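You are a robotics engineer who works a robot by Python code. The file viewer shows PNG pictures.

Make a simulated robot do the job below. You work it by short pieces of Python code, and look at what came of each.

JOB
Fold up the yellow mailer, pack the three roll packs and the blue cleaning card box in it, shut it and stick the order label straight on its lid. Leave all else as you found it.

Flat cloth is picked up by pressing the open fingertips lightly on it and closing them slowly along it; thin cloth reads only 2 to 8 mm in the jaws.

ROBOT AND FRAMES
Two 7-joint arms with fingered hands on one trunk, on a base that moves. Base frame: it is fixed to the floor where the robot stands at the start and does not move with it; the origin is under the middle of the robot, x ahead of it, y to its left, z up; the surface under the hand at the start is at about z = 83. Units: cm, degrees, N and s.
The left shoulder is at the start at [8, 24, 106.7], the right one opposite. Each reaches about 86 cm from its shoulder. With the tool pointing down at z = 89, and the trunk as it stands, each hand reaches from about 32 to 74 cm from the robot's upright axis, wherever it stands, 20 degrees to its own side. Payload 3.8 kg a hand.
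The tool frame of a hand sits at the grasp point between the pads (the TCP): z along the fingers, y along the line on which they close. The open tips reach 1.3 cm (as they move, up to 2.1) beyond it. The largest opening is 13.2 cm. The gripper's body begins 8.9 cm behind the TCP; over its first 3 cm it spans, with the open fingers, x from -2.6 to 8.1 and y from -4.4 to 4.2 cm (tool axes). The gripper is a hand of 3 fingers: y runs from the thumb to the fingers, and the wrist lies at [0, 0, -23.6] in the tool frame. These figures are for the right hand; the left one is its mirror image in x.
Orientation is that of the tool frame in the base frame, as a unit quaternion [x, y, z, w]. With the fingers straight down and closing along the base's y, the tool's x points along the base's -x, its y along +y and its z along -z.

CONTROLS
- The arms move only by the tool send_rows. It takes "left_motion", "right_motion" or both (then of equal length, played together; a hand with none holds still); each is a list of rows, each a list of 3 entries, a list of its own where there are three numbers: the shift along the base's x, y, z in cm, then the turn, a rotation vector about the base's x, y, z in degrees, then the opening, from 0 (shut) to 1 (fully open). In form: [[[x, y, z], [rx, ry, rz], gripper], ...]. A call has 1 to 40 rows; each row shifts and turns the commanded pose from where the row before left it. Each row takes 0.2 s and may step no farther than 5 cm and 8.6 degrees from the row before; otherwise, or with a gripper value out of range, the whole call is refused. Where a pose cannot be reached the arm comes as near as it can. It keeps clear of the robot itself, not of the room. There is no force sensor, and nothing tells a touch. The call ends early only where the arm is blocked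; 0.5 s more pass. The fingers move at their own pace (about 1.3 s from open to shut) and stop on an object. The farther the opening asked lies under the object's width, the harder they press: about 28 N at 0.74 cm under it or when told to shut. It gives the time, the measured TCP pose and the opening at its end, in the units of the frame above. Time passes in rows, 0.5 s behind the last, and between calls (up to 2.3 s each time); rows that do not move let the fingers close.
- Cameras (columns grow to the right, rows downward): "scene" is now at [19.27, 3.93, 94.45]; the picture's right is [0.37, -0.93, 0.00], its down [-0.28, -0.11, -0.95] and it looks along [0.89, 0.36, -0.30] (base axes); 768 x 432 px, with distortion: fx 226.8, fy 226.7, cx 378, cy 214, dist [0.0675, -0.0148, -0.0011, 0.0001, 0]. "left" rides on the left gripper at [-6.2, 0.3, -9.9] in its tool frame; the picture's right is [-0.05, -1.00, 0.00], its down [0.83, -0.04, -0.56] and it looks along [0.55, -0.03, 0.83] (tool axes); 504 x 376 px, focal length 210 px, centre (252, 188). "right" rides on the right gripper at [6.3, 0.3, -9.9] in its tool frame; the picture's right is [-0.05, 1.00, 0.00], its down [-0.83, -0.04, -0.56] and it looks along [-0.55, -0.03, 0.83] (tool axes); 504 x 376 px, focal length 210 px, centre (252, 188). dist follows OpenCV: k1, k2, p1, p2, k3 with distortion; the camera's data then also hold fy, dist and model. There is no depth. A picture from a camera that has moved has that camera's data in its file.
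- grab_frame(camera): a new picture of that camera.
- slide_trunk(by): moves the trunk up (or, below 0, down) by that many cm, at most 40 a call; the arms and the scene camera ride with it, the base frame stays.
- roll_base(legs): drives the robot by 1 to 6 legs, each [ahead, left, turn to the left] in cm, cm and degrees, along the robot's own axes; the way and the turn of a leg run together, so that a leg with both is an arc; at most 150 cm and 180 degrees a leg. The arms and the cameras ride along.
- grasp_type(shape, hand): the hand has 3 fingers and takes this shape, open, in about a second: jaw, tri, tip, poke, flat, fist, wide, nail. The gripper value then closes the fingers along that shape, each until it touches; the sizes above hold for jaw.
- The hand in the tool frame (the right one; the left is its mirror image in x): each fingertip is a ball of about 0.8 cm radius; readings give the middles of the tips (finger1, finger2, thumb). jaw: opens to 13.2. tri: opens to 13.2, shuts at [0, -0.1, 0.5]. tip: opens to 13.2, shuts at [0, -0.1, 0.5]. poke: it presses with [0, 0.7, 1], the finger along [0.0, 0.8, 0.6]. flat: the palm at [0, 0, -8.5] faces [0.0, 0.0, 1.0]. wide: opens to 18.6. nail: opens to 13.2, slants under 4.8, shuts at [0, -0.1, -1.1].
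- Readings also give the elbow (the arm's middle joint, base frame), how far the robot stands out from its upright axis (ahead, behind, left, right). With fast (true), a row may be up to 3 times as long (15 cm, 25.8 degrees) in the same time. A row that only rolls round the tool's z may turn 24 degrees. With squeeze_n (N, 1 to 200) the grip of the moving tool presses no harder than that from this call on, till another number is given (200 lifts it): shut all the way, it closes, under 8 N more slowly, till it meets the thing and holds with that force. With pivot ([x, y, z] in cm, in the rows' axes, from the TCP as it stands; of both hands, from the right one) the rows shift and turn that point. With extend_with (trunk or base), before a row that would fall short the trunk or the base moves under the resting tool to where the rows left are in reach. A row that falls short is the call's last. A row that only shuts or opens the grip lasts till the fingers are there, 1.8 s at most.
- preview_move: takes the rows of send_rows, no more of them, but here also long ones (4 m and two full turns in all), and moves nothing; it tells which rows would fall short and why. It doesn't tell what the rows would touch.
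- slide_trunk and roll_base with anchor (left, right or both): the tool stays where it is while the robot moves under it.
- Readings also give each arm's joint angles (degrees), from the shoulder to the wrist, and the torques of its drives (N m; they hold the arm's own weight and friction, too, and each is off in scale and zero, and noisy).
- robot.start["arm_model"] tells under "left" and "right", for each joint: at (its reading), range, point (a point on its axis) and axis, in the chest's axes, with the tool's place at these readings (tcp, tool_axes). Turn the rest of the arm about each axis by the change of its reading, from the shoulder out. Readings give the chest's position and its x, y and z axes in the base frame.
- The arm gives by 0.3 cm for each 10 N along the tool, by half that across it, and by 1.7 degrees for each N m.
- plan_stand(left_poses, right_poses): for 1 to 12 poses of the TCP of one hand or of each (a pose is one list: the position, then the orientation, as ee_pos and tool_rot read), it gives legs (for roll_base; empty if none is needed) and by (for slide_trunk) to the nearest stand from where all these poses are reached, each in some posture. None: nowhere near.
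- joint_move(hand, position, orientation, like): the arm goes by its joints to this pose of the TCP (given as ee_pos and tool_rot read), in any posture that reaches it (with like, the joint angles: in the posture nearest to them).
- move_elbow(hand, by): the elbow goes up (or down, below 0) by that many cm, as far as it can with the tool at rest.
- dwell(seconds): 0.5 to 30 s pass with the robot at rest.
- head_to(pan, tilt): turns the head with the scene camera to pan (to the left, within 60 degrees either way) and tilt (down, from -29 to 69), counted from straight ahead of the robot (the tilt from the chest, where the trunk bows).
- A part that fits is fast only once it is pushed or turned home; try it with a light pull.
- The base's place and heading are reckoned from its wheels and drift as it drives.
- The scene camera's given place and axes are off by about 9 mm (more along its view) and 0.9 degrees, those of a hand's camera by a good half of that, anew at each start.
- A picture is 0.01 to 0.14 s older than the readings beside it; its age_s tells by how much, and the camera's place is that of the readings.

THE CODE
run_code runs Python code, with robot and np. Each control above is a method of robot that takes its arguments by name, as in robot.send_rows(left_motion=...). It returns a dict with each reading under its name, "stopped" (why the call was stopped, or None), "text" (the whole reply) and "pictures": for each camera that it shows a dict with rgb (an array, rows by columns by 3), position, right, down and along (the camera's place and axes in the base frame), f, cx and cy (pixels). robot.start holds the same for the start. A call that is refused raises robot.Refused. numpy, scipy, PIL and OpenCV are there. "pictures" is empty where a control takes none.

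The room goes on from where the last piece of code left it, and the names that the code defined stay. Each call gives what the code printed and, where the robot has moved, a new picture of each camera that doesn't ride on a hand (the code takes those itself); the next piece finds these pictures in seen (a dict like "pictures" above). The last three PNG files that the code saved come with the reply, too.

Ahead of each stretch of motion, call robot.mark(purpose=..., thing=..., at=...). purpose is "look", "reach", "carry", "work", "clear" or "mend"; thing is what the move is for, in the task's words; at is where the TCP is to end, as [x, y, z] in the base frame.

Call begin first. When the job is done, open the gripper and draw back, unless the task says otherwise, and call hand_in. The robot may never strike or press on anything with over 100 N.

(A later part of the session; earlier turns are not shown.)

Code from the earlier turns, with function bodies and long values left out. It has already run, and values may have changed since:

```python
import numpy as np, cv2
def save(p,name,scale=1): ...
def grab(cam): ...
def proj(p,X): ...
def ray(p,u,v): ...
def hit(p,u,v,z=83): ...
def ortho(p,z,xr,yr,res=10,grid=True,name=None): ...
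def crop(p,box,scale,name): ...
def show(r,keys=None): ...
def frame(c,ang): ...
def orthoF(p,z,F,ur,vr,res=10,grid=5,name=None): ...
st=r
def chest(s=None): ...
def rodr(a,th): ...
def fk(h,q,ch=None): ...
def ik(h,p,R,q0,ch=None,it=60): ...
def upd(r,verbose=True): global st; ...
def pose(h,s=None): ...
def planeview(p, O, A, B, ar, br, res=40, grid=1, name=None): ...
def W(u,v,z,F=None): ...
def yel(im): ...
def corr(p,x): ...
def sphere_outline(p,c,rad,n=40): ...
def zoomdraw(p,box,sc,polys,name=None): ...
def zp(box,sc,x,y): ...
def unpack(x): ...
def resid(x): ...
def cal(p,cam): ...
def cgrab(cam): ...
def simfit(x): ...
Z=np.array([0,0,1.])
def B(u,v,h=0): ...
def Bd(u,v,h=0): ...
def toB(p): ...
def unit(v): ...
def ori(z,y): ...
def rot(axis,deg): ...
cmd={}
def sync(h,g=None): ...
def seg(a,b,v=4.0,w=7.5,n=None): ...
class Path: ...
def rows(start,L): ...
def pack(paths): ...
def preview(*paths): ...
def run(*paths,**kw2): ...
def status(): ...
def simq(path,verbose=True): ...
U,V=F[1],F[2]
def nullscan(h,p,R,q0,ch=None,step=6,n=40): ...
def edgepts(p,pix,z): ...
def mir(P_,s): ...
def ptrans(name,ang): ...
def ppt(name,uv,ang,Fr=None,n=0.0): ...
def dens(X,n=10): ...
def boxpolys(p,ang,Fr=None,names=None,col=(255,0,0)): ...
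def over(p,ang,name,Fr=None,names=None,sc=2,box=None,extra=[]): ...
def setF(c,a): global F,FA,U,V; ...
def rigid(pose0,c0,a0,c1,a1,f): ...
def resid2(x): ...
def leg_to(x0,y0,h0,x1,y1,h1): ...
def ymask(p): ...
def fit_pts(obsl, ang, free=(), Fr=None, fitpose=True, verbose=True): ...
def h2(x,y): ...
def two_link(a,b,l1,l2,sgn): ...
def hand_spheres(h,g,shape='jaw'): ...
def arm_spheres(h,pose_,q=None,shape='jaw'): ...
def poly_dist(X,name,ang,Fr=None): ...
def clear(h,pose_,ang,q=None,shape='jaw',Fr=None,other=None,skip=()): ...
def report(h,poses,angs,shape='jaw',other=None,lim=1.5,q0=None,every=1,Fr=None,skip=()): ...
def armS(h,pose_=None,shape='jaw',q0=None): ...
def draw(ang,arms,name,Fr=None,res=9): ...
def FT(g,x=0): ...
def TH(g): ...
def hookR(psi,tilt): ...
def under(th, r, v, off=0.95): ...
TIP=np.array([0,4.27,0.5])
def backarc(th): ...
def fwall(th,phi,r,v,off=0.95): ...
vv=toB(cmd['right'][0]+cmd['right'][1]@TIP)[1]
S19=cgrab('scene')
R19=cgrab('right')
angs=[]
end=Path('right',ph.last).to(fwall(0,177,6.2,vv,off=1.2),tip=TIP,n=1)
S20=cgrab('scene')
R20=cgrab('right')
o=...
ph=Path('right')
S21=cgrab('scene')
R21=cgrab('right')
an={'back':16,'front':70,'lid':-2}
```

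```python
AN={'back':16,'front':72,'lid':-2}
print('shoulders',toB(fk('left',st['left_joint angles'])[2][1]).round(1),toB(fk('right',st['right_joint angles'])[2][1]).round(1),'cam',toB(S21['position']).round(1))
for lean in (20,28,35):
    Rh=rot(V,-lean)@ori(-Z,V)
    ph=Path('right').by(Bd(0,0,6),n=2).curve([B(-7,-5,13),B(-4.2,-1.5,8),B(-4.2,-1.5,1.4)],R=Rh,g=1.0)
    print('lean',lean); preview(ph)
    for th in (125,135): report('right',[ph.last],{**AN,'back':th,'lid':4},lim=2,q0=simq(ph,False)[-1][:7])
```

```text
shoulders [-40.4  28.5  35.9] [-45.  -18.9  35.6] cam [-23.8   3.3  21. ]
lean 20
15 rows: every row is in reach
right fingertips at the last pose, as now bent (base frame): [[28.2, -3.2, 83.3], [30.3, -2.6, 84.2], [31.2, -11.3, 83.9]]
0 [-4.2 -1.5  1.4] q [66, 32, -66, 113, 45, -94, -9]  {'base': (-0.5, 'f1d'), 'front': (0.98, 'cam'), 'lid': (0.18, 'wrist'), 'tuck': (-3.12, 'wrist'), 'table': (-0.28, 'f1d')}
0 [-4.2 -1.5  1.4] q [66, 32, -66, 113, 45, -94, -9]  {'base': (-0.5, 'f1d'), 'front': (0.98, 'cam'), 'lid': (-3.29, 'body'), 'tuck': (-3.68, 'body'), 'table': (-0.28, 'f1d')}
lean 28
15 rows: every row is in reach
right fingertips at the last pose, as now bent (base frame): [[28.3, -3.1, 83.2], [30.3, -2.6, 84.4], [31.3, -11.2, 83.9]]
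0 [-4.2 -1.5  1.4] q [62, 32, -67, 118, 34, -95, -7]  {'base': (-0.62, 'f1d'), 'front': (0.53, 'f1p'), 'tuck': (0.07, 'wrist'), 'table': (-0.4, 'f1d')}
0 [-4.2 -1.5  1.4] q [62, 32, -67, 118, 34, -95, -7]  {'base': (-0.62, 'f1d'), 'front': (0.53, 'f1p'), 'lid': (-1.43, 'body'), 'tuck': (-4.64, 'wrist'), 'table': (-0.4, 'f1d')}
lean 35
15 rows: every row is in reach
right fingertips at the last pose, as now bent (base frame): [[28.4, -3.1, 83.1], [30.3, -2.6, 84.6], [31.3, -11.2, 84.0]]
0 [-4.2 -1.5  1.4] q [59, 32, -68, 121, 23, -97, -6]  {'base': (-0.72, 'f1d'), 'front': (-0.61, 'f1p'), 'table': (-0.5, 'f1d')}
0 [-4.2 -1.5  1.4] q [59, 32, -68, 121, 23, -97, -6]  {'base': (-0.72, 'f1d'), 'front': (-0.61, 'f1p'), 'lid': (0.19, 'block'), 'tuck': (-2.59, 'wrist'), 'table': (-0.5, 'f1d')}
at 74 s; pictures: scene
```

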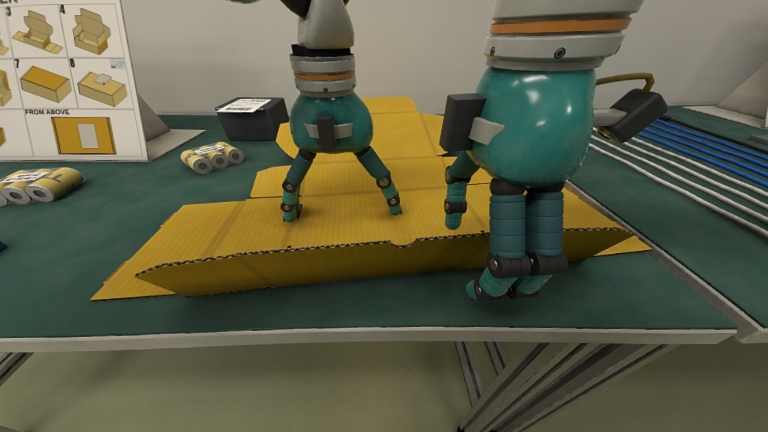

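```python
def lidpt(th,r,v,off):
    t=np.radians(th); return B(8.33+r*np.cos(t)+off*np.sin(t),v,0.1+r*np.sin(t)-off*np.cos(t))
def dirB(psi,tilt):  # psi: heading from +u toward +v; tilt from straight down
    return Bd(np.cos(np.radians(psi))*np.sin(np.radians(tilt)),np.sin(np.radians(psi))*np.sin(np.radians(tilt)),-np.cos(np.radians(tilt)))
Rh=rot(V,-35)@ori(-Z,V)
ph=Path('right').by(Bd(0,0,6),n=2).curve([B(-7,-5,13),B(-4.0,-2.5,8),B(-4.0,-2.5,1.75)],R=Rh,g=1.0)
qh=simq(ph,False)[-1][:7]; HR=arm_spheres('right',ph.last,qh)
gL=0.52; TL=FT(gL)
def lidR(th):
    f=np.clip((th-16)/90,0,1); t=np.radians(th)
    z=dirB(np.interp(th,[16,60,100,135],[-50,-70,-85,-90]),np.interp(th,[16,60,100,135],[42,58,62,62]))
    n=Bd(np.sin(t),0,-np.cos(t)); y0=-dirB(-50,90)-Z*0.9
    return ori(z,unit(y0)*(1-np.clip((th-16)/45,0,1))+n*np.clip((th-16)/45,0,1))
R0=lidR(16); d=dirB(-50,90)
pin=lidpt(15,14.3,15.8,2.0)
pl=Path('left').by([0,0,3],n=1).curve([B(8,14,10),pin-4.6*d-R0@TL+Z*8,pin-4.6*d-R0@TL],R=R0,g=gL,r1=0.8).to(pin,tip=TL,v=1.6)
n0=len(pl.L); angs=[AN]*n0
for th in np.linspace(16,134,25)[1:]:
    pl.to(lidpt(th,14.3,np.interp(th,[16,60],[15.8,16.0]),np.interp(th,[16,40],[2.0,1.0])),R=lidR(th),tip=TL); angs+=[{**AN,'back':th-2,'lid':3}]*(len(pl.L)-len(angs))
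preview(pl)
report('left',pl.L,angs,other=HR,lim=1.5,every=2)
draw(angs[-1],[armS('left',pl.last,q0=simq(pl,False)[-1][:7]),HR],'a.png')
```

```text
45 rows: left hand would fall short: row 38, 39, 40 (row 38: joint 7 at its end (1 is at the shoulder); short by 0.6 cm and 3.0 degrees; another posture of the arm reaches the last pose; with extend_with the robot looks for a place from which the rows are in reach)
left fingertips at the last pose, as now bent (base frame): [[31.1, 9.8, 96.7], [32.4, 11.0, 95.0], [19.7, 12.2, 87.4]]
0 [2.7 6.1 3. ] q [84, 35, -76, 86, -98, 83, -23]  {'base': (1.48, 'thd'), 'oL': (1.48, 'f1d')}
2 [5.4 9.1 5.7] q [80, 46, -70, 92, -98, 76, -18]  {}
4 [ 8.8 11.7  7.9] q [77, 53, -65, 93, -97, 69, -15]  {}
6 [12.8 14.   9.4] q [72, 57, -61, 91, -96, 60, -12]  {}
8 [17.2 15.8  9.8] q [68, 58, -57, 86, -96, 51, -10]  {}
10 [21.  17.   7.4] q [66, 54, -56, 76, -93, 46, -16]  {'wL': (1.23, 'f2d')}
12 [22.5 16.   5.1] q [66, 49, -56, 69, -93, 44, -20]  {'wL': (0.43, 'f2d'), 'table': (1.07, 'f1d')}
14 [24.5 13.6  5.1] q [69, 43, -57, 61, -92, 45, -22]  {'wL': (-0.97, 'f2m'), 'table': (1.07, 'f1d')}
16 [23.3 13.6  8.3] q [68, 47, -53, 67, -88, 46, -30]  {'wL': (-0.9, 'f2d')}
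18 [21.7 13.5 10.3] q [66, 50, -51, 72, -85, 46, -39]  {'lid': (1.32, 'thd'), 'wL': (-0.96, 'f2d')}
20 [20.3 13.4 11.5] q [65, 52, -49, 76, -83, 46, -48]  {'wL': (-1.04, 'f2d')}
22 [18.7 13.3 12.4] q [62, 54, -47, 80, -82, 46, -59]  {'wL': (-0.94, 'f2d')}
24 [16.9 13.4 13. ] q [59, 55, -45, 84, -80, 46, -74]  {'wL': (-0.66, 'f2d')}
26 [15.1 13.7 13.3] q [56, 57, -42, 87, -78, 46, -90]  {'wL': (-0.49, 'f1m')}
28 [13.4 14.1 13.4] q [53, 58, -39, 90, -76, 47, -106]  {'wL': (-0.34, 'f1m')}
30 [11.3 14.6 13.8] q [49, 59, -35, 93, -73, 49, -121]  {'wL': (-0.8, 'f1m')}
32 [ 8.8 15.1 14.3] q [46, 60, -32, 96, -70, 51, -132]  {'wL': (-0.35, 'f1m')}
34 [ 6.3 15.7 14.5] q [42, 61, -29, 98, -67, 54, -143]  {'wL': (-0.21, 'f2d')}
36 [ 3.9 16.2 14.2] q [38, 61, -26, 100, -65, 57, -154]  {'wL': (-0.23, 'f2d')}
38 [ 1.5 16.6 13.5] q [34, 62, -24, 103, -64, 58, -164]  {'wL': (-0.25, 'f2d')}
40 [-0.7 17.  12.3] q [27, 52, -11, 105, -73, 68, -169]  {'wL': (-0.27, 'f2d')}
42 [-2.6 17.4 10.8] q [20, 41, -1, 109, -84, 80, -169] IKERR 3.1 {'wL': (-0.29, 'f2d')}
44 [-4.1 17.7  8.9] q [16, 41, 0, 115, -88, 80, -169] IKERR 6.1 {'wL': (-0.31, 'f2d')}
at 74 s; pictures: scene, a.png
```

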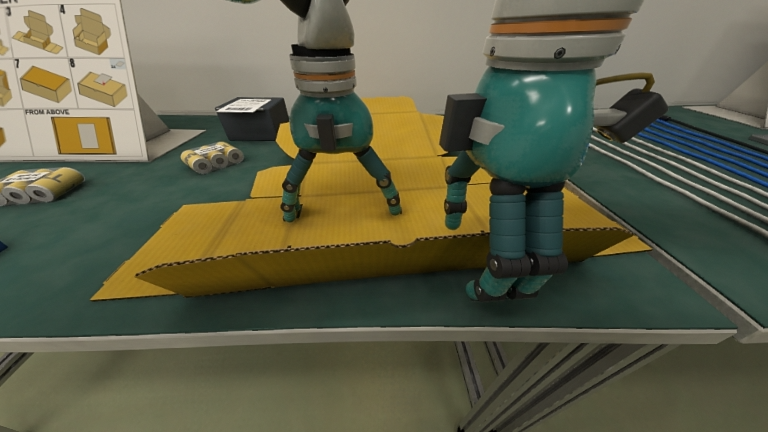

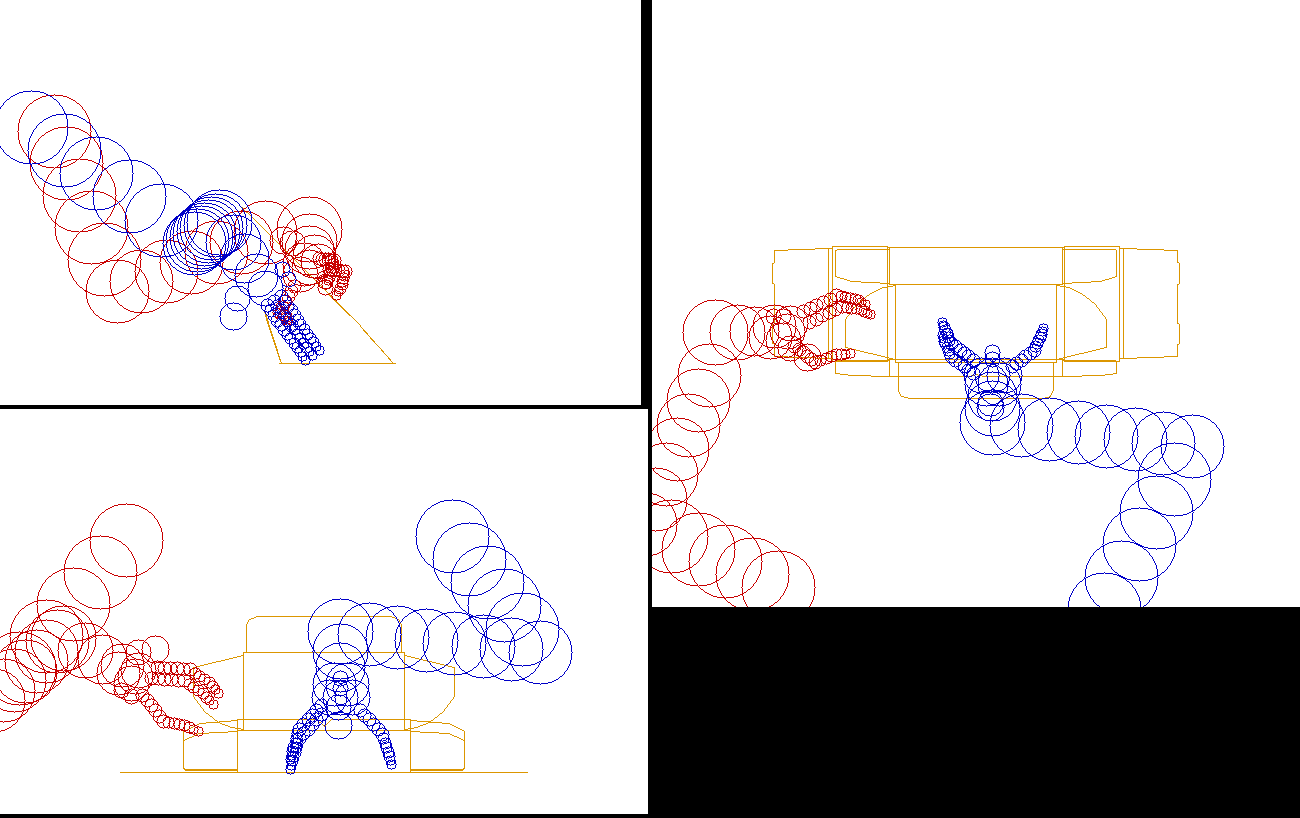

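```python
def lidR(th):
    t=np.radians(min(th,85))
    z=dirB(np.interp(th,[16,60,100,135],[-50,-70,-85,-90]),np.interp(th,[16,60,100,135],[42,58,62,62]))
    n=Bd(np.sin(t),0,-np.cos(t)); y0=-dirB(-50,90)-Z*0.9; f=np.clip((th-16)/60,0,1)
    return ori(z,unit(y0)*(1-f)+n*f)
ph=Path('right').by(Bd(0,0,6.2),n=2).curve([B(-8,-5,13),B(-5.5,-2.5,12),B(-5.5,-2.5,8)],R=Rh,g=1.0).to(B(-3.8,-2.5,3),n=2).to(B(-3.8,-2.5,0.95),n=2)
pin=lidpt(15,14.0,16.3,2.0)
pl=Path('left').by([0,0,3],n=1).curve([B(8,14,10),pin-4.3*d-R0@TL+Z*8,pin-4.3*d-R0@TL],R=R0,g=gL,r1=0.8,v=3)
pl.wait(len(ph.L)-len(pl.L)); pl.to(pin,tip=TL,v=1.6); n0=len(pl.L); ph.wait(n0-len(ph.L))
report('right',ph.L,AN,other=[armS('left',x) for x in pl.L],lim=1.5,every=2)
angs=[AN]*n0
for th in np.linspace(16,134,20)[1:]:
    pl.to(lidpt(th,14.0,np.interp(th,[16,60],[16.3,15.8]),np.interp(th,[16,40],[2.0,1.0])),R=lidR(th),tip=TL,w=8.4); angs+=[{**AN,'back':th-2,'lid':3}]*(len(pl.L)-len(angs))
pv=Path('left'); pv.L=list(pl.L); pr=Path('right'); pr.L=list(ph.L); preview(pv,pr)
report('left',pl.L[n0-4:],angs[n0-4:],other=HR,lim=3,every=3,q0=simq(pl,False)[n0-5][:7],skip=('lid',))
```

```text
0 [-9.2 -7.   7.5] q [77, 46, -65, 116, 80, -94, -101]  {}
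2 [-8.9 -6.6 11. ] q [79, 47, -62, 118, 83, -94, -93]  {}
4 [-8.3 -5.6 11.7] q [78, 48, -60, 122, 78, -92, -78]  {}
6 [-7.4 -4.6 11.9] q [76, 47, -59, 124, 72, -91, -63]  {}
8 [-6.6 -3.7 11.5] q [75, 46, -60, 127, 63, -91, -47]  {'front': (1.29, 'f1d')}
10 [-6.  -3.  10.5] q [72, 43, -61, 129, 54, -94, -31]  {'front': (0.72, 'f1d')}
12 [-5.6 -2.6  9.3] q [69, 39, -63, 130, 43, -98, -16]  {}
14 [-5.5 -2.5  8. ] q [66, 35, -65, 130, 33, -103, -2]  {}
16 [-3.8 -2.5  3. ] q [63, 35, -70, 123, 27, -96, -4]  {'base': (0.88, 'f1d'), 'front': (0.65, 'f1p'), 'table': (1.1, 'f1d')}
18 [-3.8 -2.5  1. ] q [61, 34, -72, 121, 24, -93, -3]  {'base': (-0.65, 'f1d'), 'front': (-0.39, 'f1p'), 'table': (-0.8, 'f1d')}
20 [-3.8 -2.5  1. ] q [61, 34, -72, 121, 24, -93, -3]  {'base': (-0.65, 'f1d'), 'front': (-0.39, 'f1p'), 'table': (-0.8, 'f1d')}
21 [-3.8 -2.5  1. ] q [61, 34, -72, 121, 24, -93, -3]  {'base': (-0.65, 'f1d'), 'front': (-0.39, 'f1p'), 'table': (-0.8, 'f1d')}
48 rows: every row is in reach
left fingertips at the last pose, as now bent (base frame): [[32.8, 11.0, 94.7], [32.3, 12.0, 92.6], [18.2, 7.5, 94.7]]
right fingertips at the last pose, as now bent (base frame): [[29.1, -3.9, 82.7], [30.9, -3.5, 84.1], [31.9, -12.1, 83.5]]
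0 [21.4 17.4  5. ] q [64, 52, -56, 73, -93, 44, -19]  {'beL': (1.4, 'f2d'), 'wL': (1.51, 'f2d'), 'table': (0.99, 'f1d'), 'packA': (2.35, 'f1p')}
3 [24.2 14.1  5. ] q [69, 44, -57, 62, -92, 45, -22]  {'beL': (2.53, 'f2p'), 'wL': (-0.65, 'f2m'), 'table': (0.99, 'f1d')}
6 [21.5 13.8 10.6] q [66, 51, -50, 72, -84, 46, -37]  {'wL': (-0.84, 'f2d')}
9 [19.  13.6 12.6] q [63, 54, -47, 79, -81, 47, -52]  {'wL': (-1.02, 'f2d')}
12 [15.9 13.5 13.9] q [58, 56, -42, 85, -77, 47, -73]  {'wL': (-0.91, 'f2d')}
15 [12.6 13.9 14.3] q [52, 58, -37, 91, -74, 49, -99]  {'wL': (-0.04, 'f2m')}
18 [ 9.6 14.6 14.2] q [47, 59, -32, 95, -72, 51, -124]  {'wL': (-0.49, 'f1m')}
21 [ 6.4 15.4 14.2] q [42, 60, -28, 98, -69, 54, -142]  {'wL': (-0.22, 'f2d')}
24 [ 1.9 15.8 14.4] q [37, 62, -25, 103, -64, 57, -145]  {'wL': (-0.58, 'f2d')}
27 [-2.4 16.  13. ] q [31, 64, -24, 110, -63, 56, -145]  {'wL': (-0.9, 'f2d')}
29 [-4.9 16.1 11.4] q [27, 65, -24, 113, -63, 55, -147]  {'wL': (-0.72, 'f2d')}
at 74 s; pictures: scene
```

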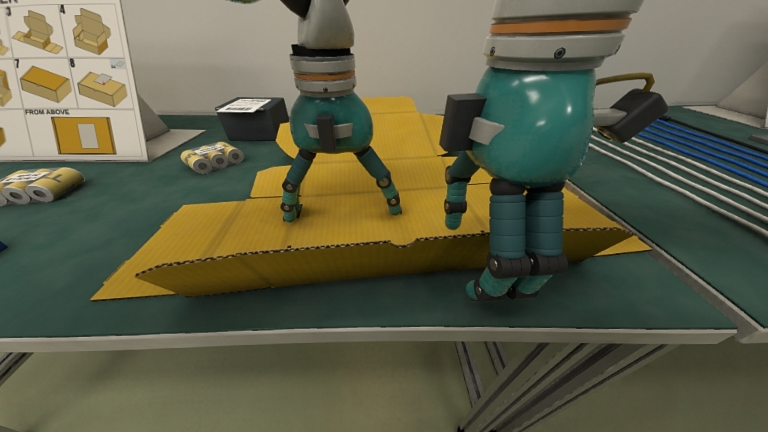

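```python
Rh=rot(U,2.6)@rot(V,-35)@ori(-Z,V)
print([(Rh@t)[2].round(2) for t in (FT(1,1.2),FT(1,-1.2),TH(1))])
ph=Path('right').by(Bd(0,0,6.2),n=2).curve([B(-8,-5,13),B(-5.5,-2.5,12),B(-5.5,-2.5,8)],R=Rh,g=1.0,w=8.4).to(B(-3.8,-2.5,3),n=2).to(B(-3.8,-2.5,0.85),n=2)
report('right',ph.L,AN,other=armS('left'),lim=1.0,every=3)
pl=Path('left').wait(len(ph.L)).by([0,0,3],n=1).curve([B(8,14,10),pin-4.3*d-R0@TL+Z*8,pin-4.3*d-R0@TL],R=R0,g=gL,r1=0.8,v=3)
robot.mark(purpose='reach',thing='the back wall and lid of the yellow mailer',at=pl.last[0].round(1).tolist())
run(pl,ph)
S22=cgrab('scene'); R22=cgrab('right'); L22=cgrab('left')
over(R22,AN,'a.png'); over(L22,AN,'b.png'); print(st['right_joint torques'],st['left_joint torques'],st['left_elbow'])
```

```text
[np.float64(-0.76), np.float64(0.62), np.float64(-0.71)]
0 [-9.2 -7.   7.5] q [77, 46, -65, 116, 80, -94, -101]  {}
3 [-8.6 -6.  11.5] q [78, 48, -60, 120, 81, -93, -85]  {}
6 [-7.3 -4.4 11.8] q [75, 48, -59, 125, 71, -90, -60]  {}
9 [-6.  -3.1 10.7] q [72, 44, -60, 128, 56, -91, -34]  {'front': (0.78, 'f1d')}
12 [-5.5 -2.5  8.7] q [67, 39, -63, 130, 38, -98, -9]  {}
15 [-3.8 -2.5  3. ] q [61, 36, -68, 124, 27, -93, -4]  {'front': (0.77, 'f1p')}
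17 [-3.8 -2.5  0.8] q [60, 36, -70, 122, 24, -91, -3]  {'base': (-0.9, 'thd'), 'front': (-0.51, 'body'), 'table': (-0.71, 'f1d')}
t 81.3 rows 30 stopped: None
  left box [21.63 17.36  5.04] meas-cmd [ 0.2  -0.06  0.01] drot [ 0.1 -0.2 -0.1] w 6.81 tips [[-1.27, 4.21, 0.46], [1.19, 4.17, 0.56], [-0.02, -4.28, 0.35]] q [64.3, 51.4, -55.4, 72.6, -93.0, 44.3, -19.5]
  right box [-3.68 -2.42  1.72] meas-cmd [0.12 0.08 0.87] drot [-0.  -1.2  0. ] w 13.15 tips [[1.35, 7.53, 0.47], [-1.24, 7.36, 0.43], [-0.01, -7.56, 0.4]] q [59.8, 35.4, -69.8, 122.9, 23.3, -92.4, -3.5]
[3.99, 2.92, -0.55, 0.61, 1.98, 0.82, 0.18] [14.97, 7.75, 7.6, 1.2, 0.0, -0.7, 0.26] [9.87, 35.51, 109.07]
at 81 s; pictures: scene, a.png, b.png
```

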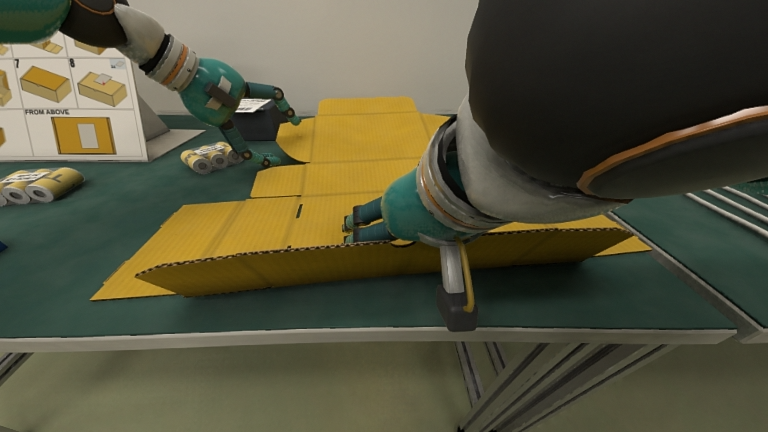

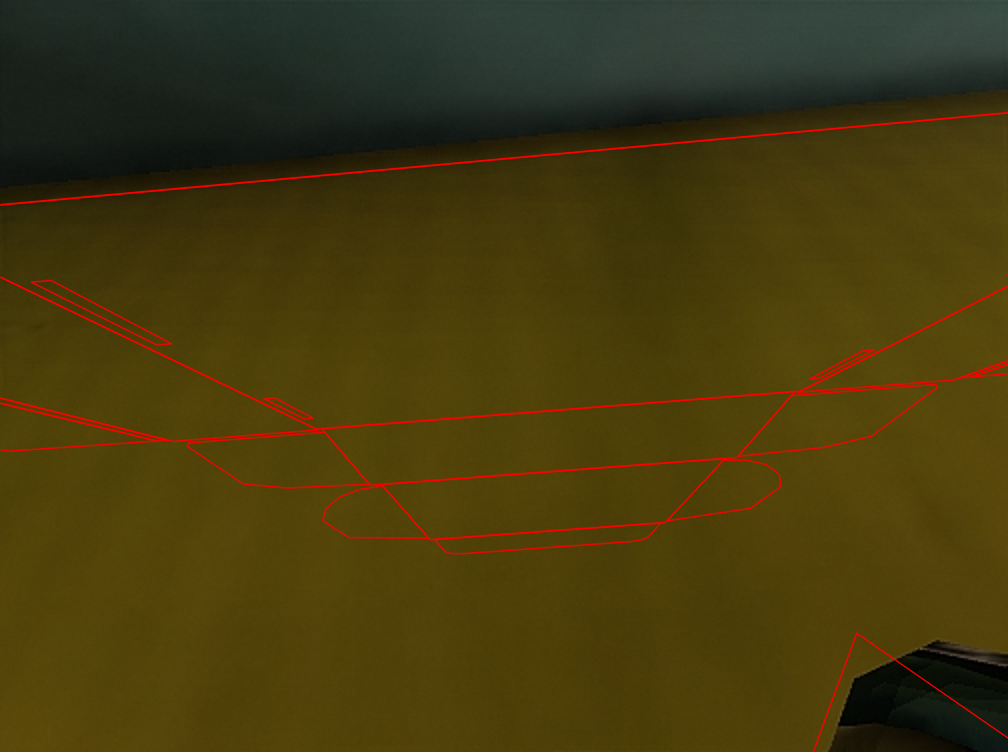

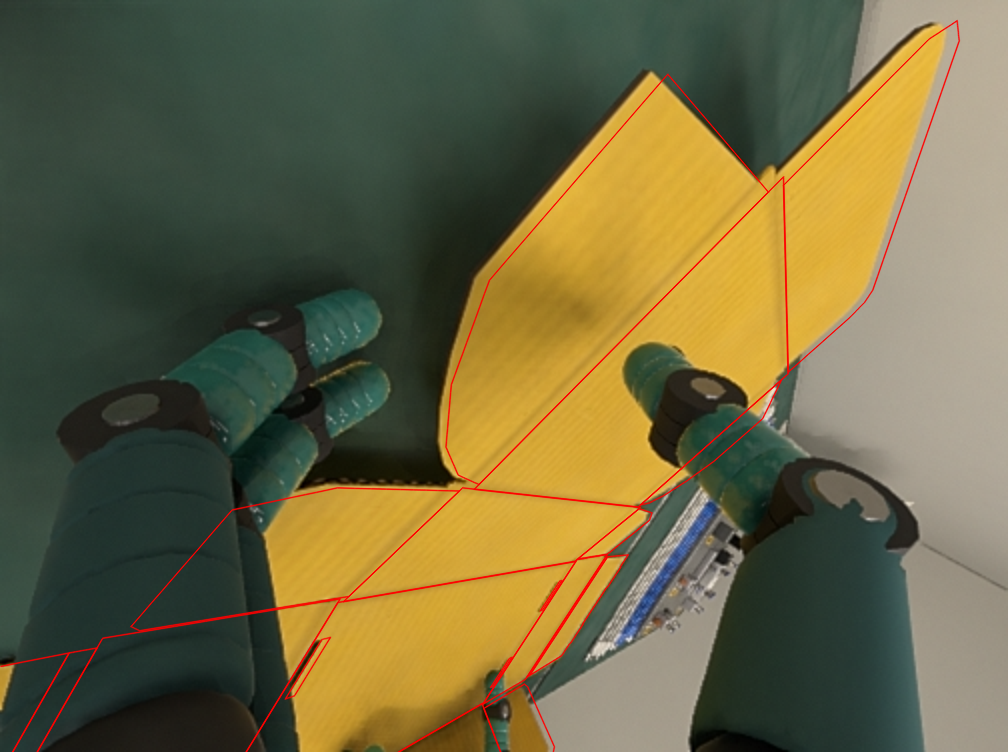

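```python
pl=Path('left').to(pin,tip=TL,v=1.6)
def lidarc(th): return dict(p=lidpt(th,14.0,np.interp(th,[16,60],[16.3,15.8]),np.interp(th,[16,40],[2.0,1.0])),R=lidR(th),tip=TL,w=8.4)
for th in np.linspace(16,72,10)[1:]: pl.to(**lidarc(th))
robot.mark(purpose='work',thing='the back wall and lid of the yellow mailer',at=pl.last[0].round(1).tolist())
run(pl)
S23=cgrab('scene'); L23=cgrab('left')
an={**AN,'back':70,'lid':3}
over(S23,an,'a.png'); over(L23,an,'b.png'); print(st['right_joint torques'],st['left_joint torques'],st['left_elbow'])
```

```text
t 85.4 rows 18 stopped: None
  left box [ 9.79 14.68 14.06] meas-cmd [ 0.2   0.05 -0.11] drot [ 0.1 -0.  -0.2] w 6.9 tips [[-1.24, 4.26, 0.45], [1.19, 4.17, 0.56], [-0.02, -4.28, 0.35]] q [46.4, 58.3, -31.7, 94.5, -72.8, 51.7, -124.2]
  right box [-3.67 -2.41  1.73] meas-cmd [0.13 0.09 0.88] drot [ 0.1 -1.1 -0. ] w 13.17 tips [[1.35, 7.53, 0.47], [-1.24, 7.36, 0.43], [-0.01, -7.56, 0.4]] q [59.7, 35.4, -69.8, 122.9, 23.3, -92.4, -3.5]
[4.3, 2.6, -1.15, -0.02, 2.2, 0.57, 0.16] [12.29, 7.98, 7.57, 2.27, 0.53, -0.19, 0.31] [2.2, 40.14, 105.73]
at 86 s; pictures: scene, a.png, b.png
```

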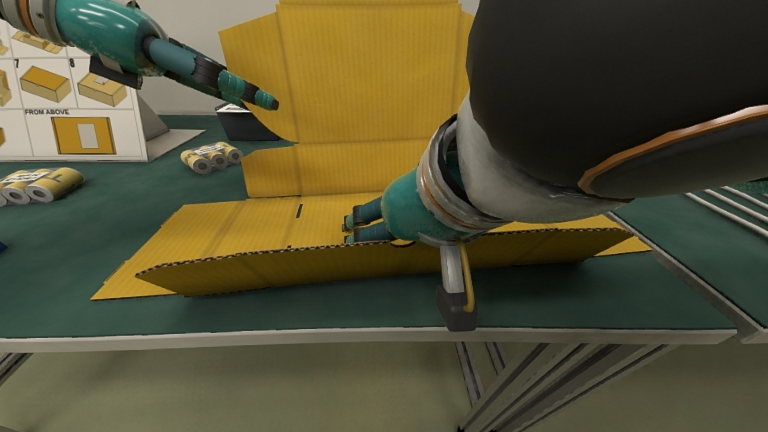

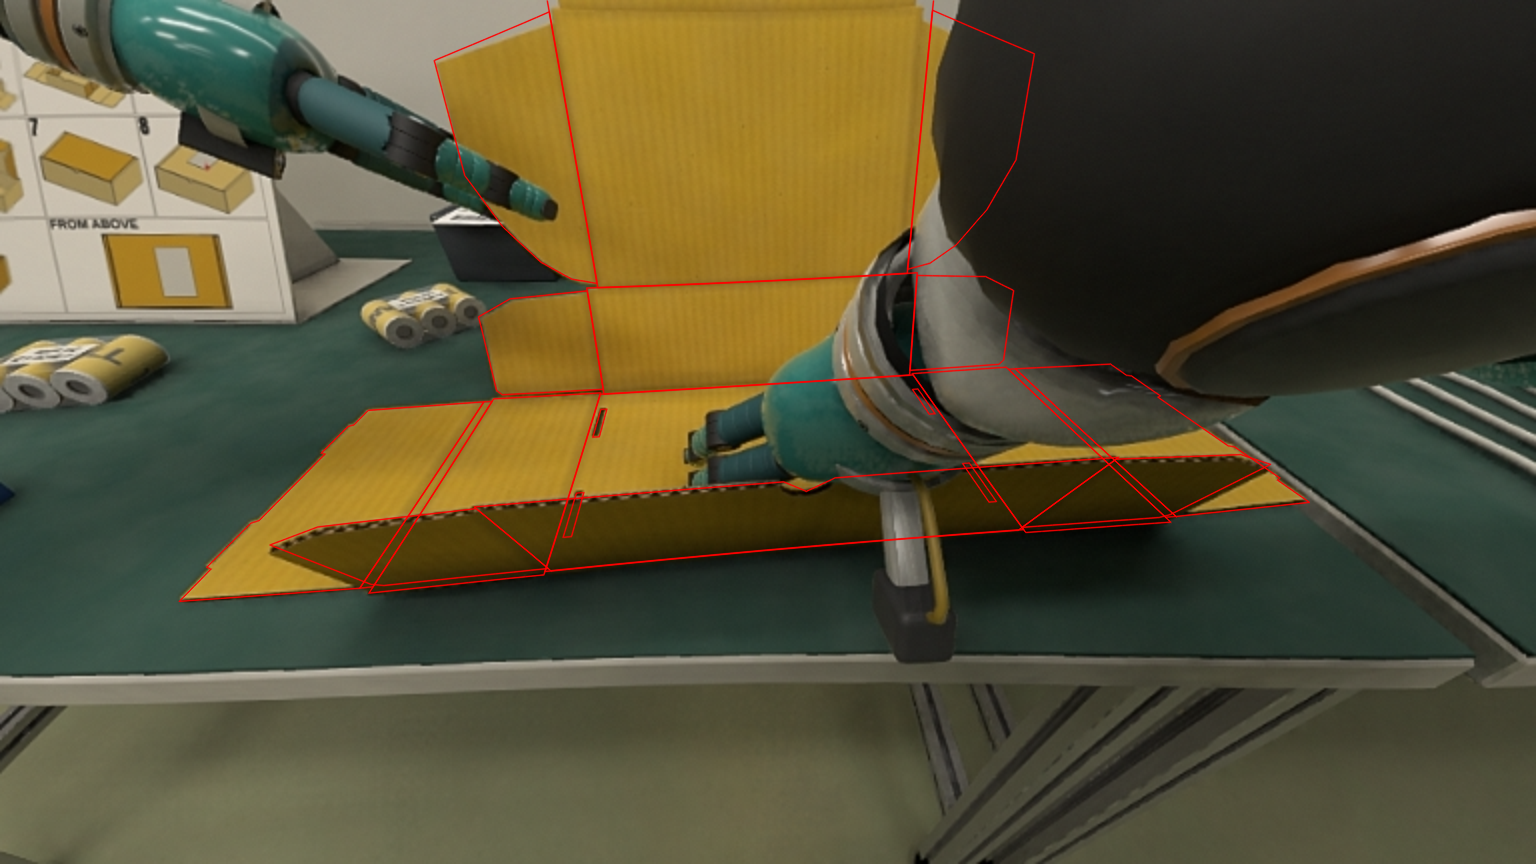

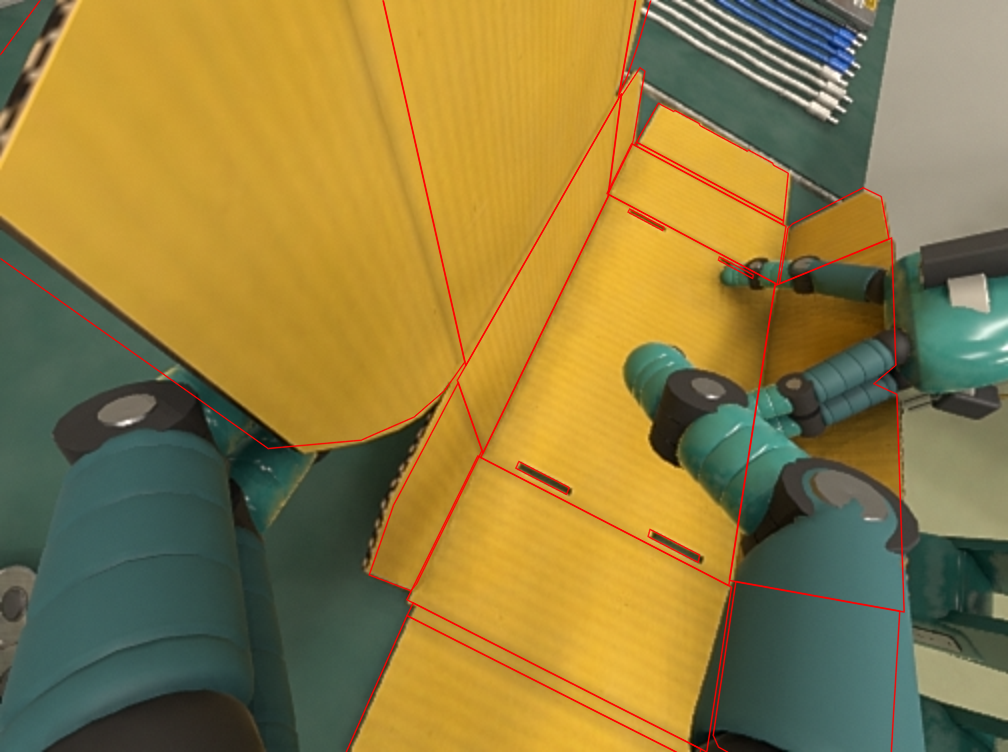

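```python
pl=Path('left')
for th in np.linspace(72,128,9)[1:]: pl.to(**lidarc(th))
robot.mark(purpose='work',thing='the back wall and lid of the yellow mailer',at=pl.last[0].round(1).tolist())
run(pl)
S24=cgrab('scene'); L24=cgrab('left')
an={**AN,'back':126,'lid':3,'wL':5}
over(S24,an,'a.png'); over(L24,an,'b.png'); print(st['right_joint torques'],st['left_joint torques'],st['left_elbow'])
```

```text
t 87.7 rows 9 stopped: None
  left box [-3.66 16.02 12.26] meas-cmd [ 0.12 -0.01  0.02] drot [-0.2 -0.2 -0. ] w 6.85 tips [[-1.2, 4.23, 0.51], [1.22, 4.2, 0.51], [-0.02, -4.28, 0.35]] q [28.2, 64.1, -23.4, 111.2, -63.0, 55.3, -146.3]
  right box [-3.66 -2.38  1.74] meas-cmd [0.14 0.12 0.89] drot [-0.1 -0.8 -0. ] w 13.17 tips [[1.26, 7.4, 0.55], [-1.24, 7.36, 0.43], [-0.01, -7.56, 0.4]] q [59.7, 35.4, -69.7, 122.7, 23.7, -92.1, -3.6]
[4.03, 2.61, -1.04, -0.15, 2.11, 0.46, 0.21] [8.67, 8.18, 6.36, 2.32, 0.73, -0.08, 0.2] [-6.22, 42.58, 104.74]
at 88 s; pictures: scene, a.png, b.png
```

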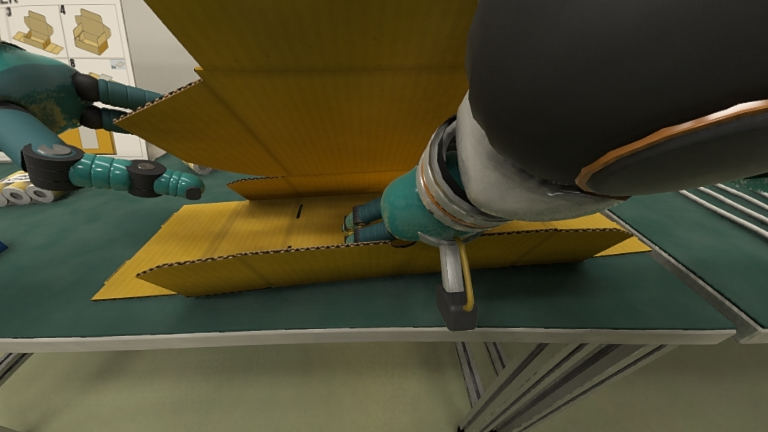

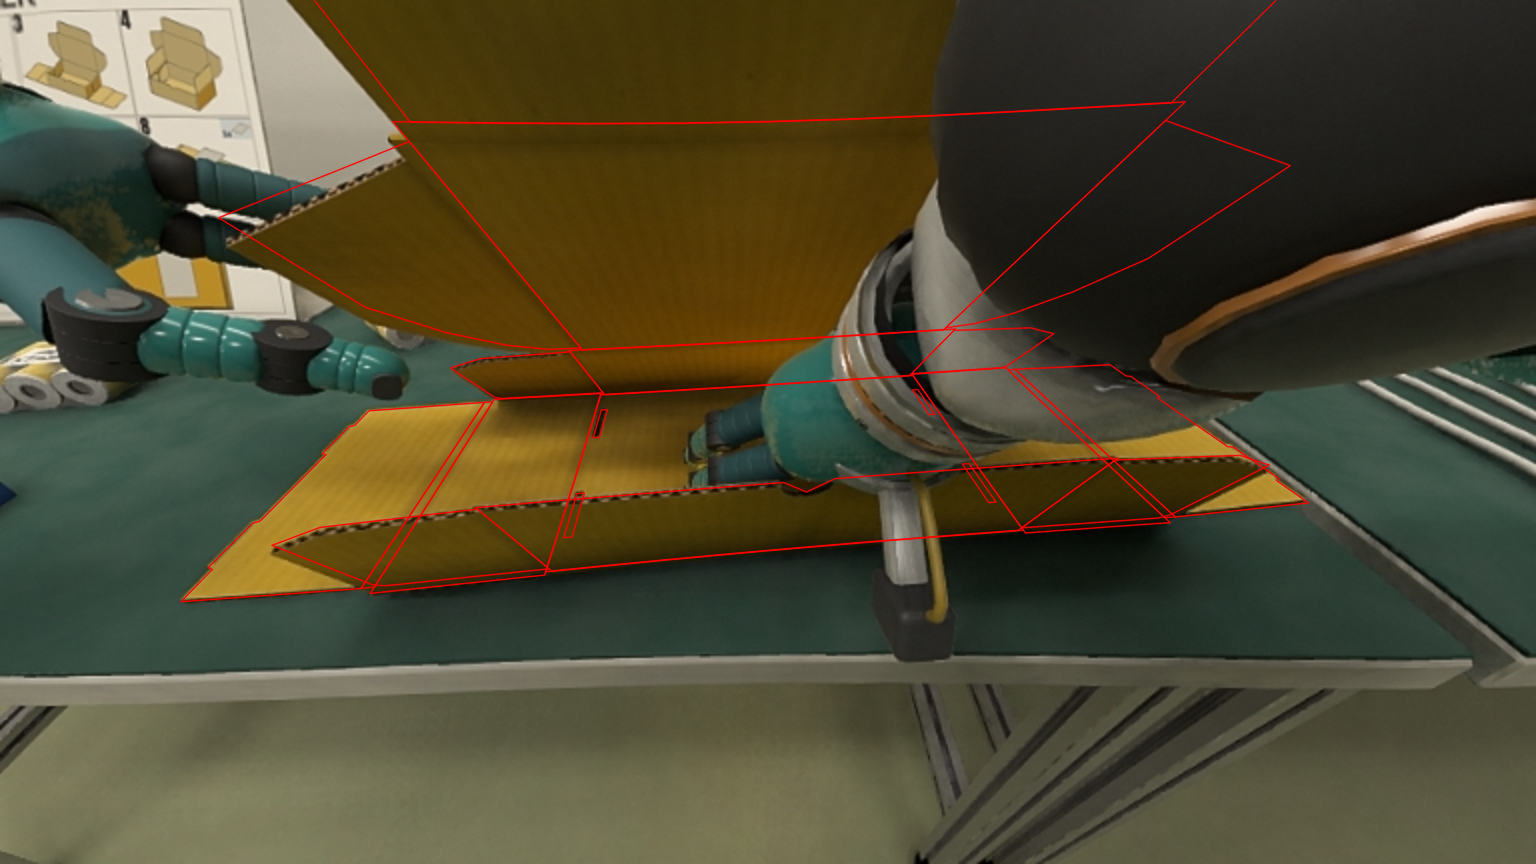

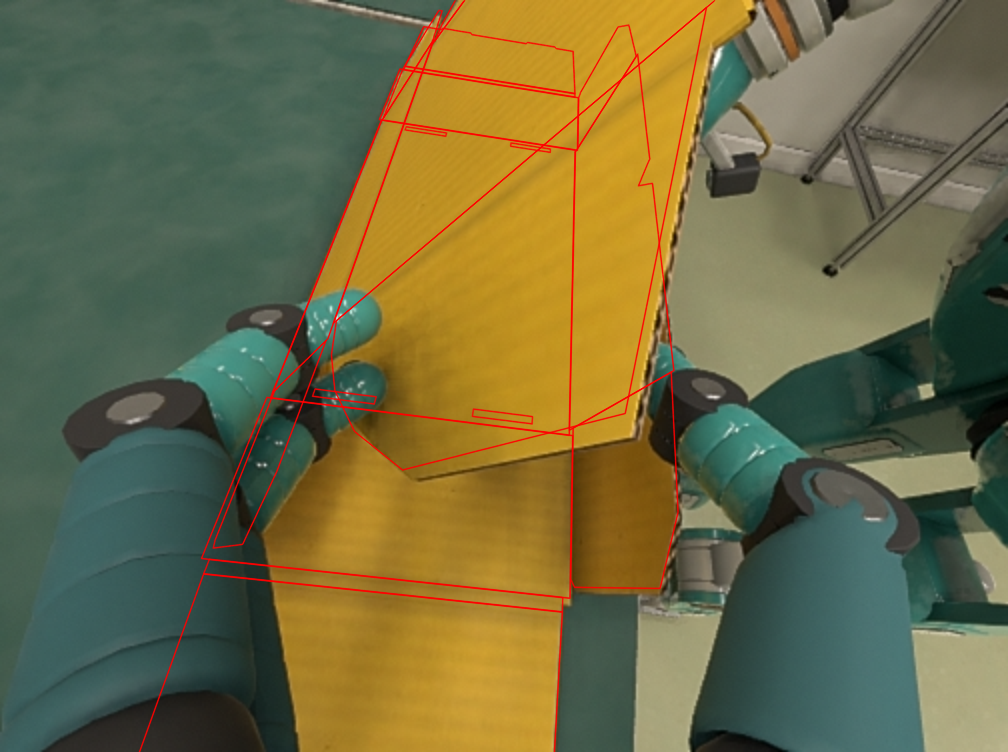

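```python
pl=Path('left').to(lidpt(133,13.5,15.0,1.0),tip=TL,n=1).to(lidpt(139,13.2,14.4,1.0),tip=TL,n=1).wait(1)
robot.mark(purpose='work',thing='the back wall and lid of the yellow mailer',at=pl.last[0].round(1).tolist())
run(pl)
S25=cgrab('scene'); L25=cgrab('left')
an={**AN,'back':136,'lid':0,'wL':8}
over(S25,an,'a.png'); over(L25,an,'b.png'); print(st['right_joint torques'],st['left_joint torques'],st['left_elbow'])
```

```text
t 88.8 rows 3 stopped: None
  left box [-4.97 14.95 10.17] meas-cmd [0.28 0.32 0.16] drot [ 0.1 -0.6  0.1] w 6.83 tips [[-1.2, 4.23, 0.51], [1.2, 4.18, 0.53], [-0.02, -4.28, 0.35]] q [26.3, 62.7, -25.4, 113.3, -66.5, 52.2, -146.0]
  right box [-3.71 -2.32  1.73] meas-cmd [0.09 0.18 0.88] drot [ 0.1 -1.  -0. ] w 13.15 tips [[1.26, 7.4, 0.55], [-1.24, 7.36, 0.43], [-0.01, -7.56, 0.4]] q [59.7, 35.4, -69.7, 122.6, 23.6, -92.1, -3.6]
[4.58, 2.38, -1.37, 0.66, 2.25, 0.37, 0.3] [6.1, 7.95, 4.34, 2.66, 0.34, 0.47, 0.37] [-6.77, 42.05, 103.72]
at 89 s; pictures: scene, a.png, b.png
```

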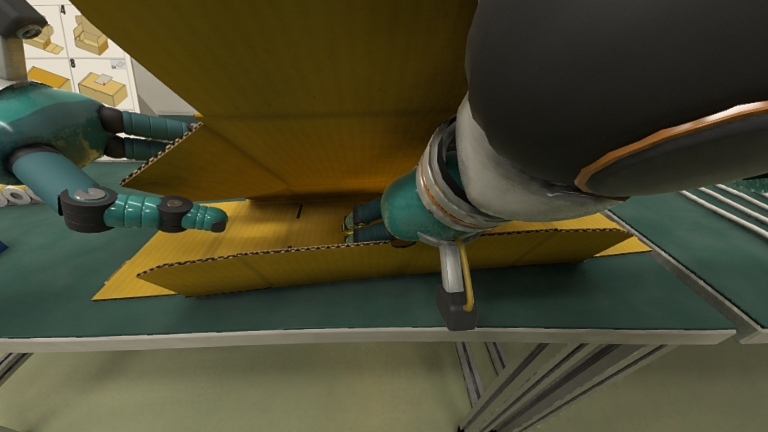

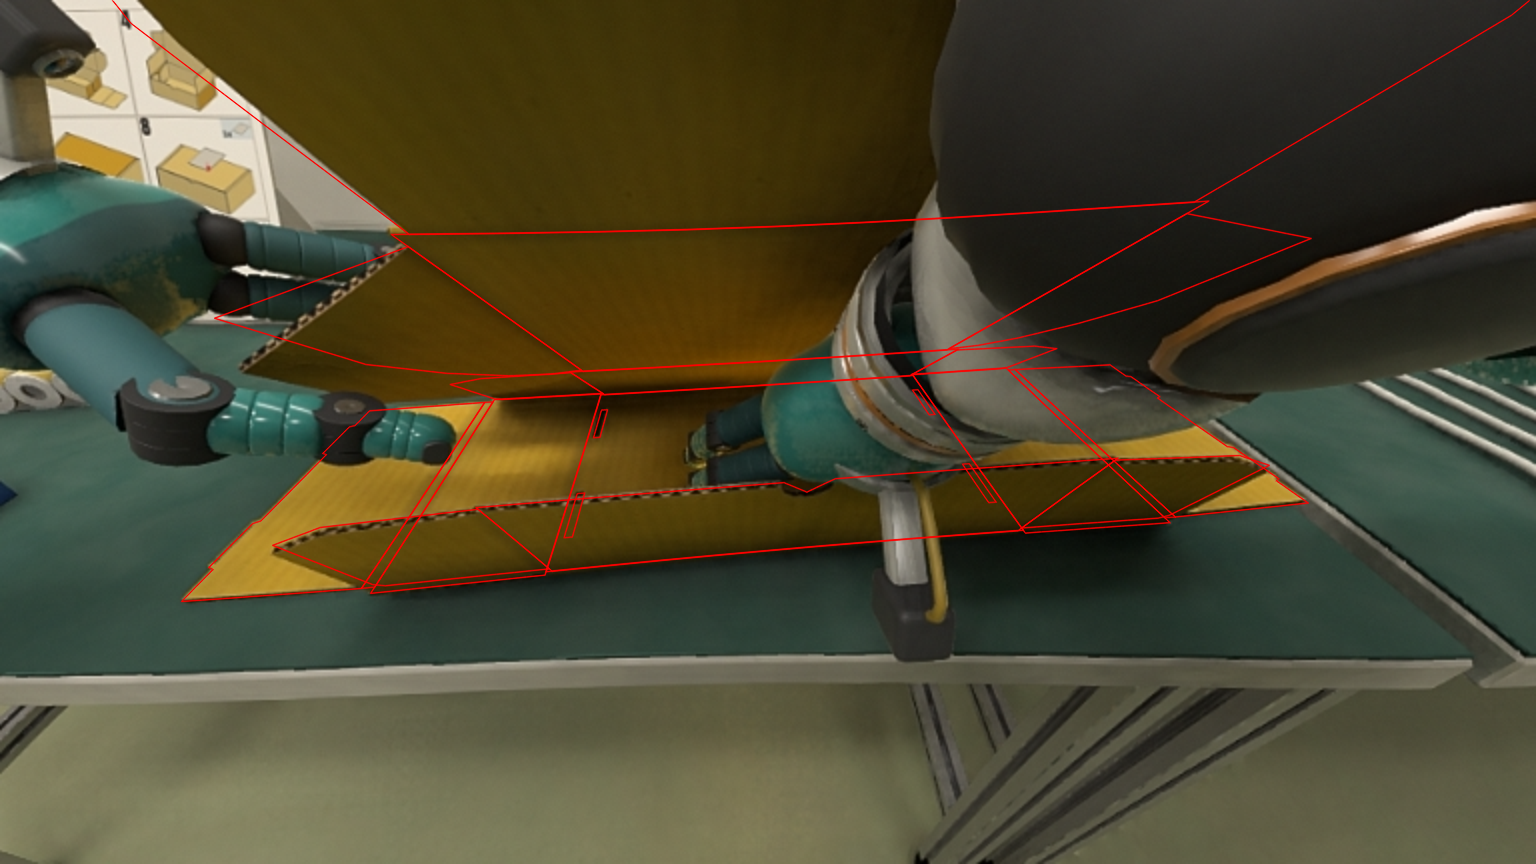

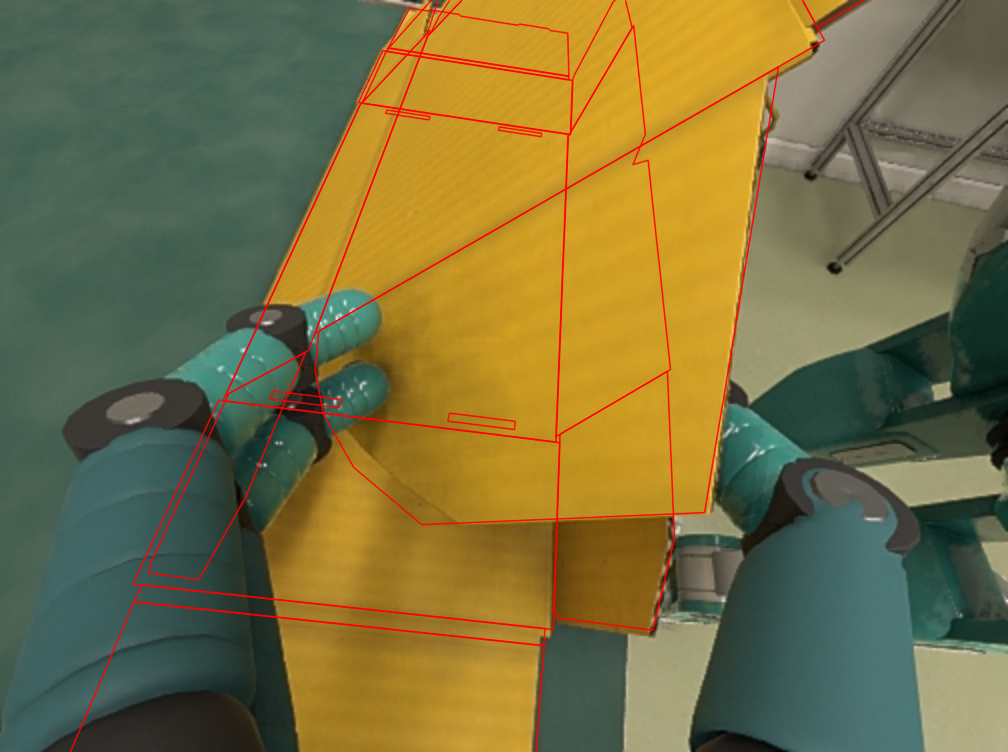

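```python
pl=Path('left')
for th in (128,115,102,89,76,64): pl.to(lidpt(th,13.8,15.6,1.0),tip=TL,n=1)
pl.to(lidpt(56,13.8,16.5,1.2),tip=TL,n=1).by(-pl.last[1][:,2]*5.5,n=2)
robot.mark(purpose='clear',thing='the back wall and lid of the yellow mailer',at=pl.last[0].round(1).tolist())
report('left',pl.L[-4:],{**AN,'back':62,'lid':-1},lim=1.5,q0=simq(pl,False)[-5][:7])
run(pl)
S26=cgrab('scene'); L26=cgrab('left')
an={**AN,'back':63,'lid':-1,'wL':2}
over(S26,an,'a.png'); over(L26,an,'b.png')
```

```text
0 [11.  15.8 12.6] q [51, 50, -30, 73, -62, 71, -158]  {'wL': (-0.93, 'f1m')}
1 [12.8 16.7 11.4] q [53, 48, -30, 65, -62, 73, -162]  {'wL': (1.14, 'f1d')}
2 [12.7 19.2 12.7] q [53, 50, -29, 65, -60, 76, -163]  {'wL': (0.48, 'f1d')}
3 [12.7 21.6 13.9] q [53, 53, -28, 64, -59, 79, -163]  {'wL': (0.77, 'f1d')}
t 91.1 rows 9 stopped: None
  left box [12.78 21.62 13.98] meas-cmd [0.1  0.04 0.03] drot [0.  0.  0.1] w 6.86 tips [[-1.2, 4.23, 0.51], [1.2, 4.18, 0.53], [-0.02, -4.28, 0.35]] q [53.3, 52.1, -26.9, 63.6, -59.5, 79.1, -163.2]
  right box [-3.71 -2.31  1.76] meas-cmd [0.09 0.19 0.91] drot [ 0.1 -1.  -0. ] w 13.17 tips [[1.26, 7.4, 0.55], [-1.24, 7.36, 0.43], [-0.01, -7.56, 0.4]] q [59.7, 35.4, -69.7, 122.7, 23.7, -92.1, -3.6]
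at 91 s; pictures: scene, a.png, b.png
```

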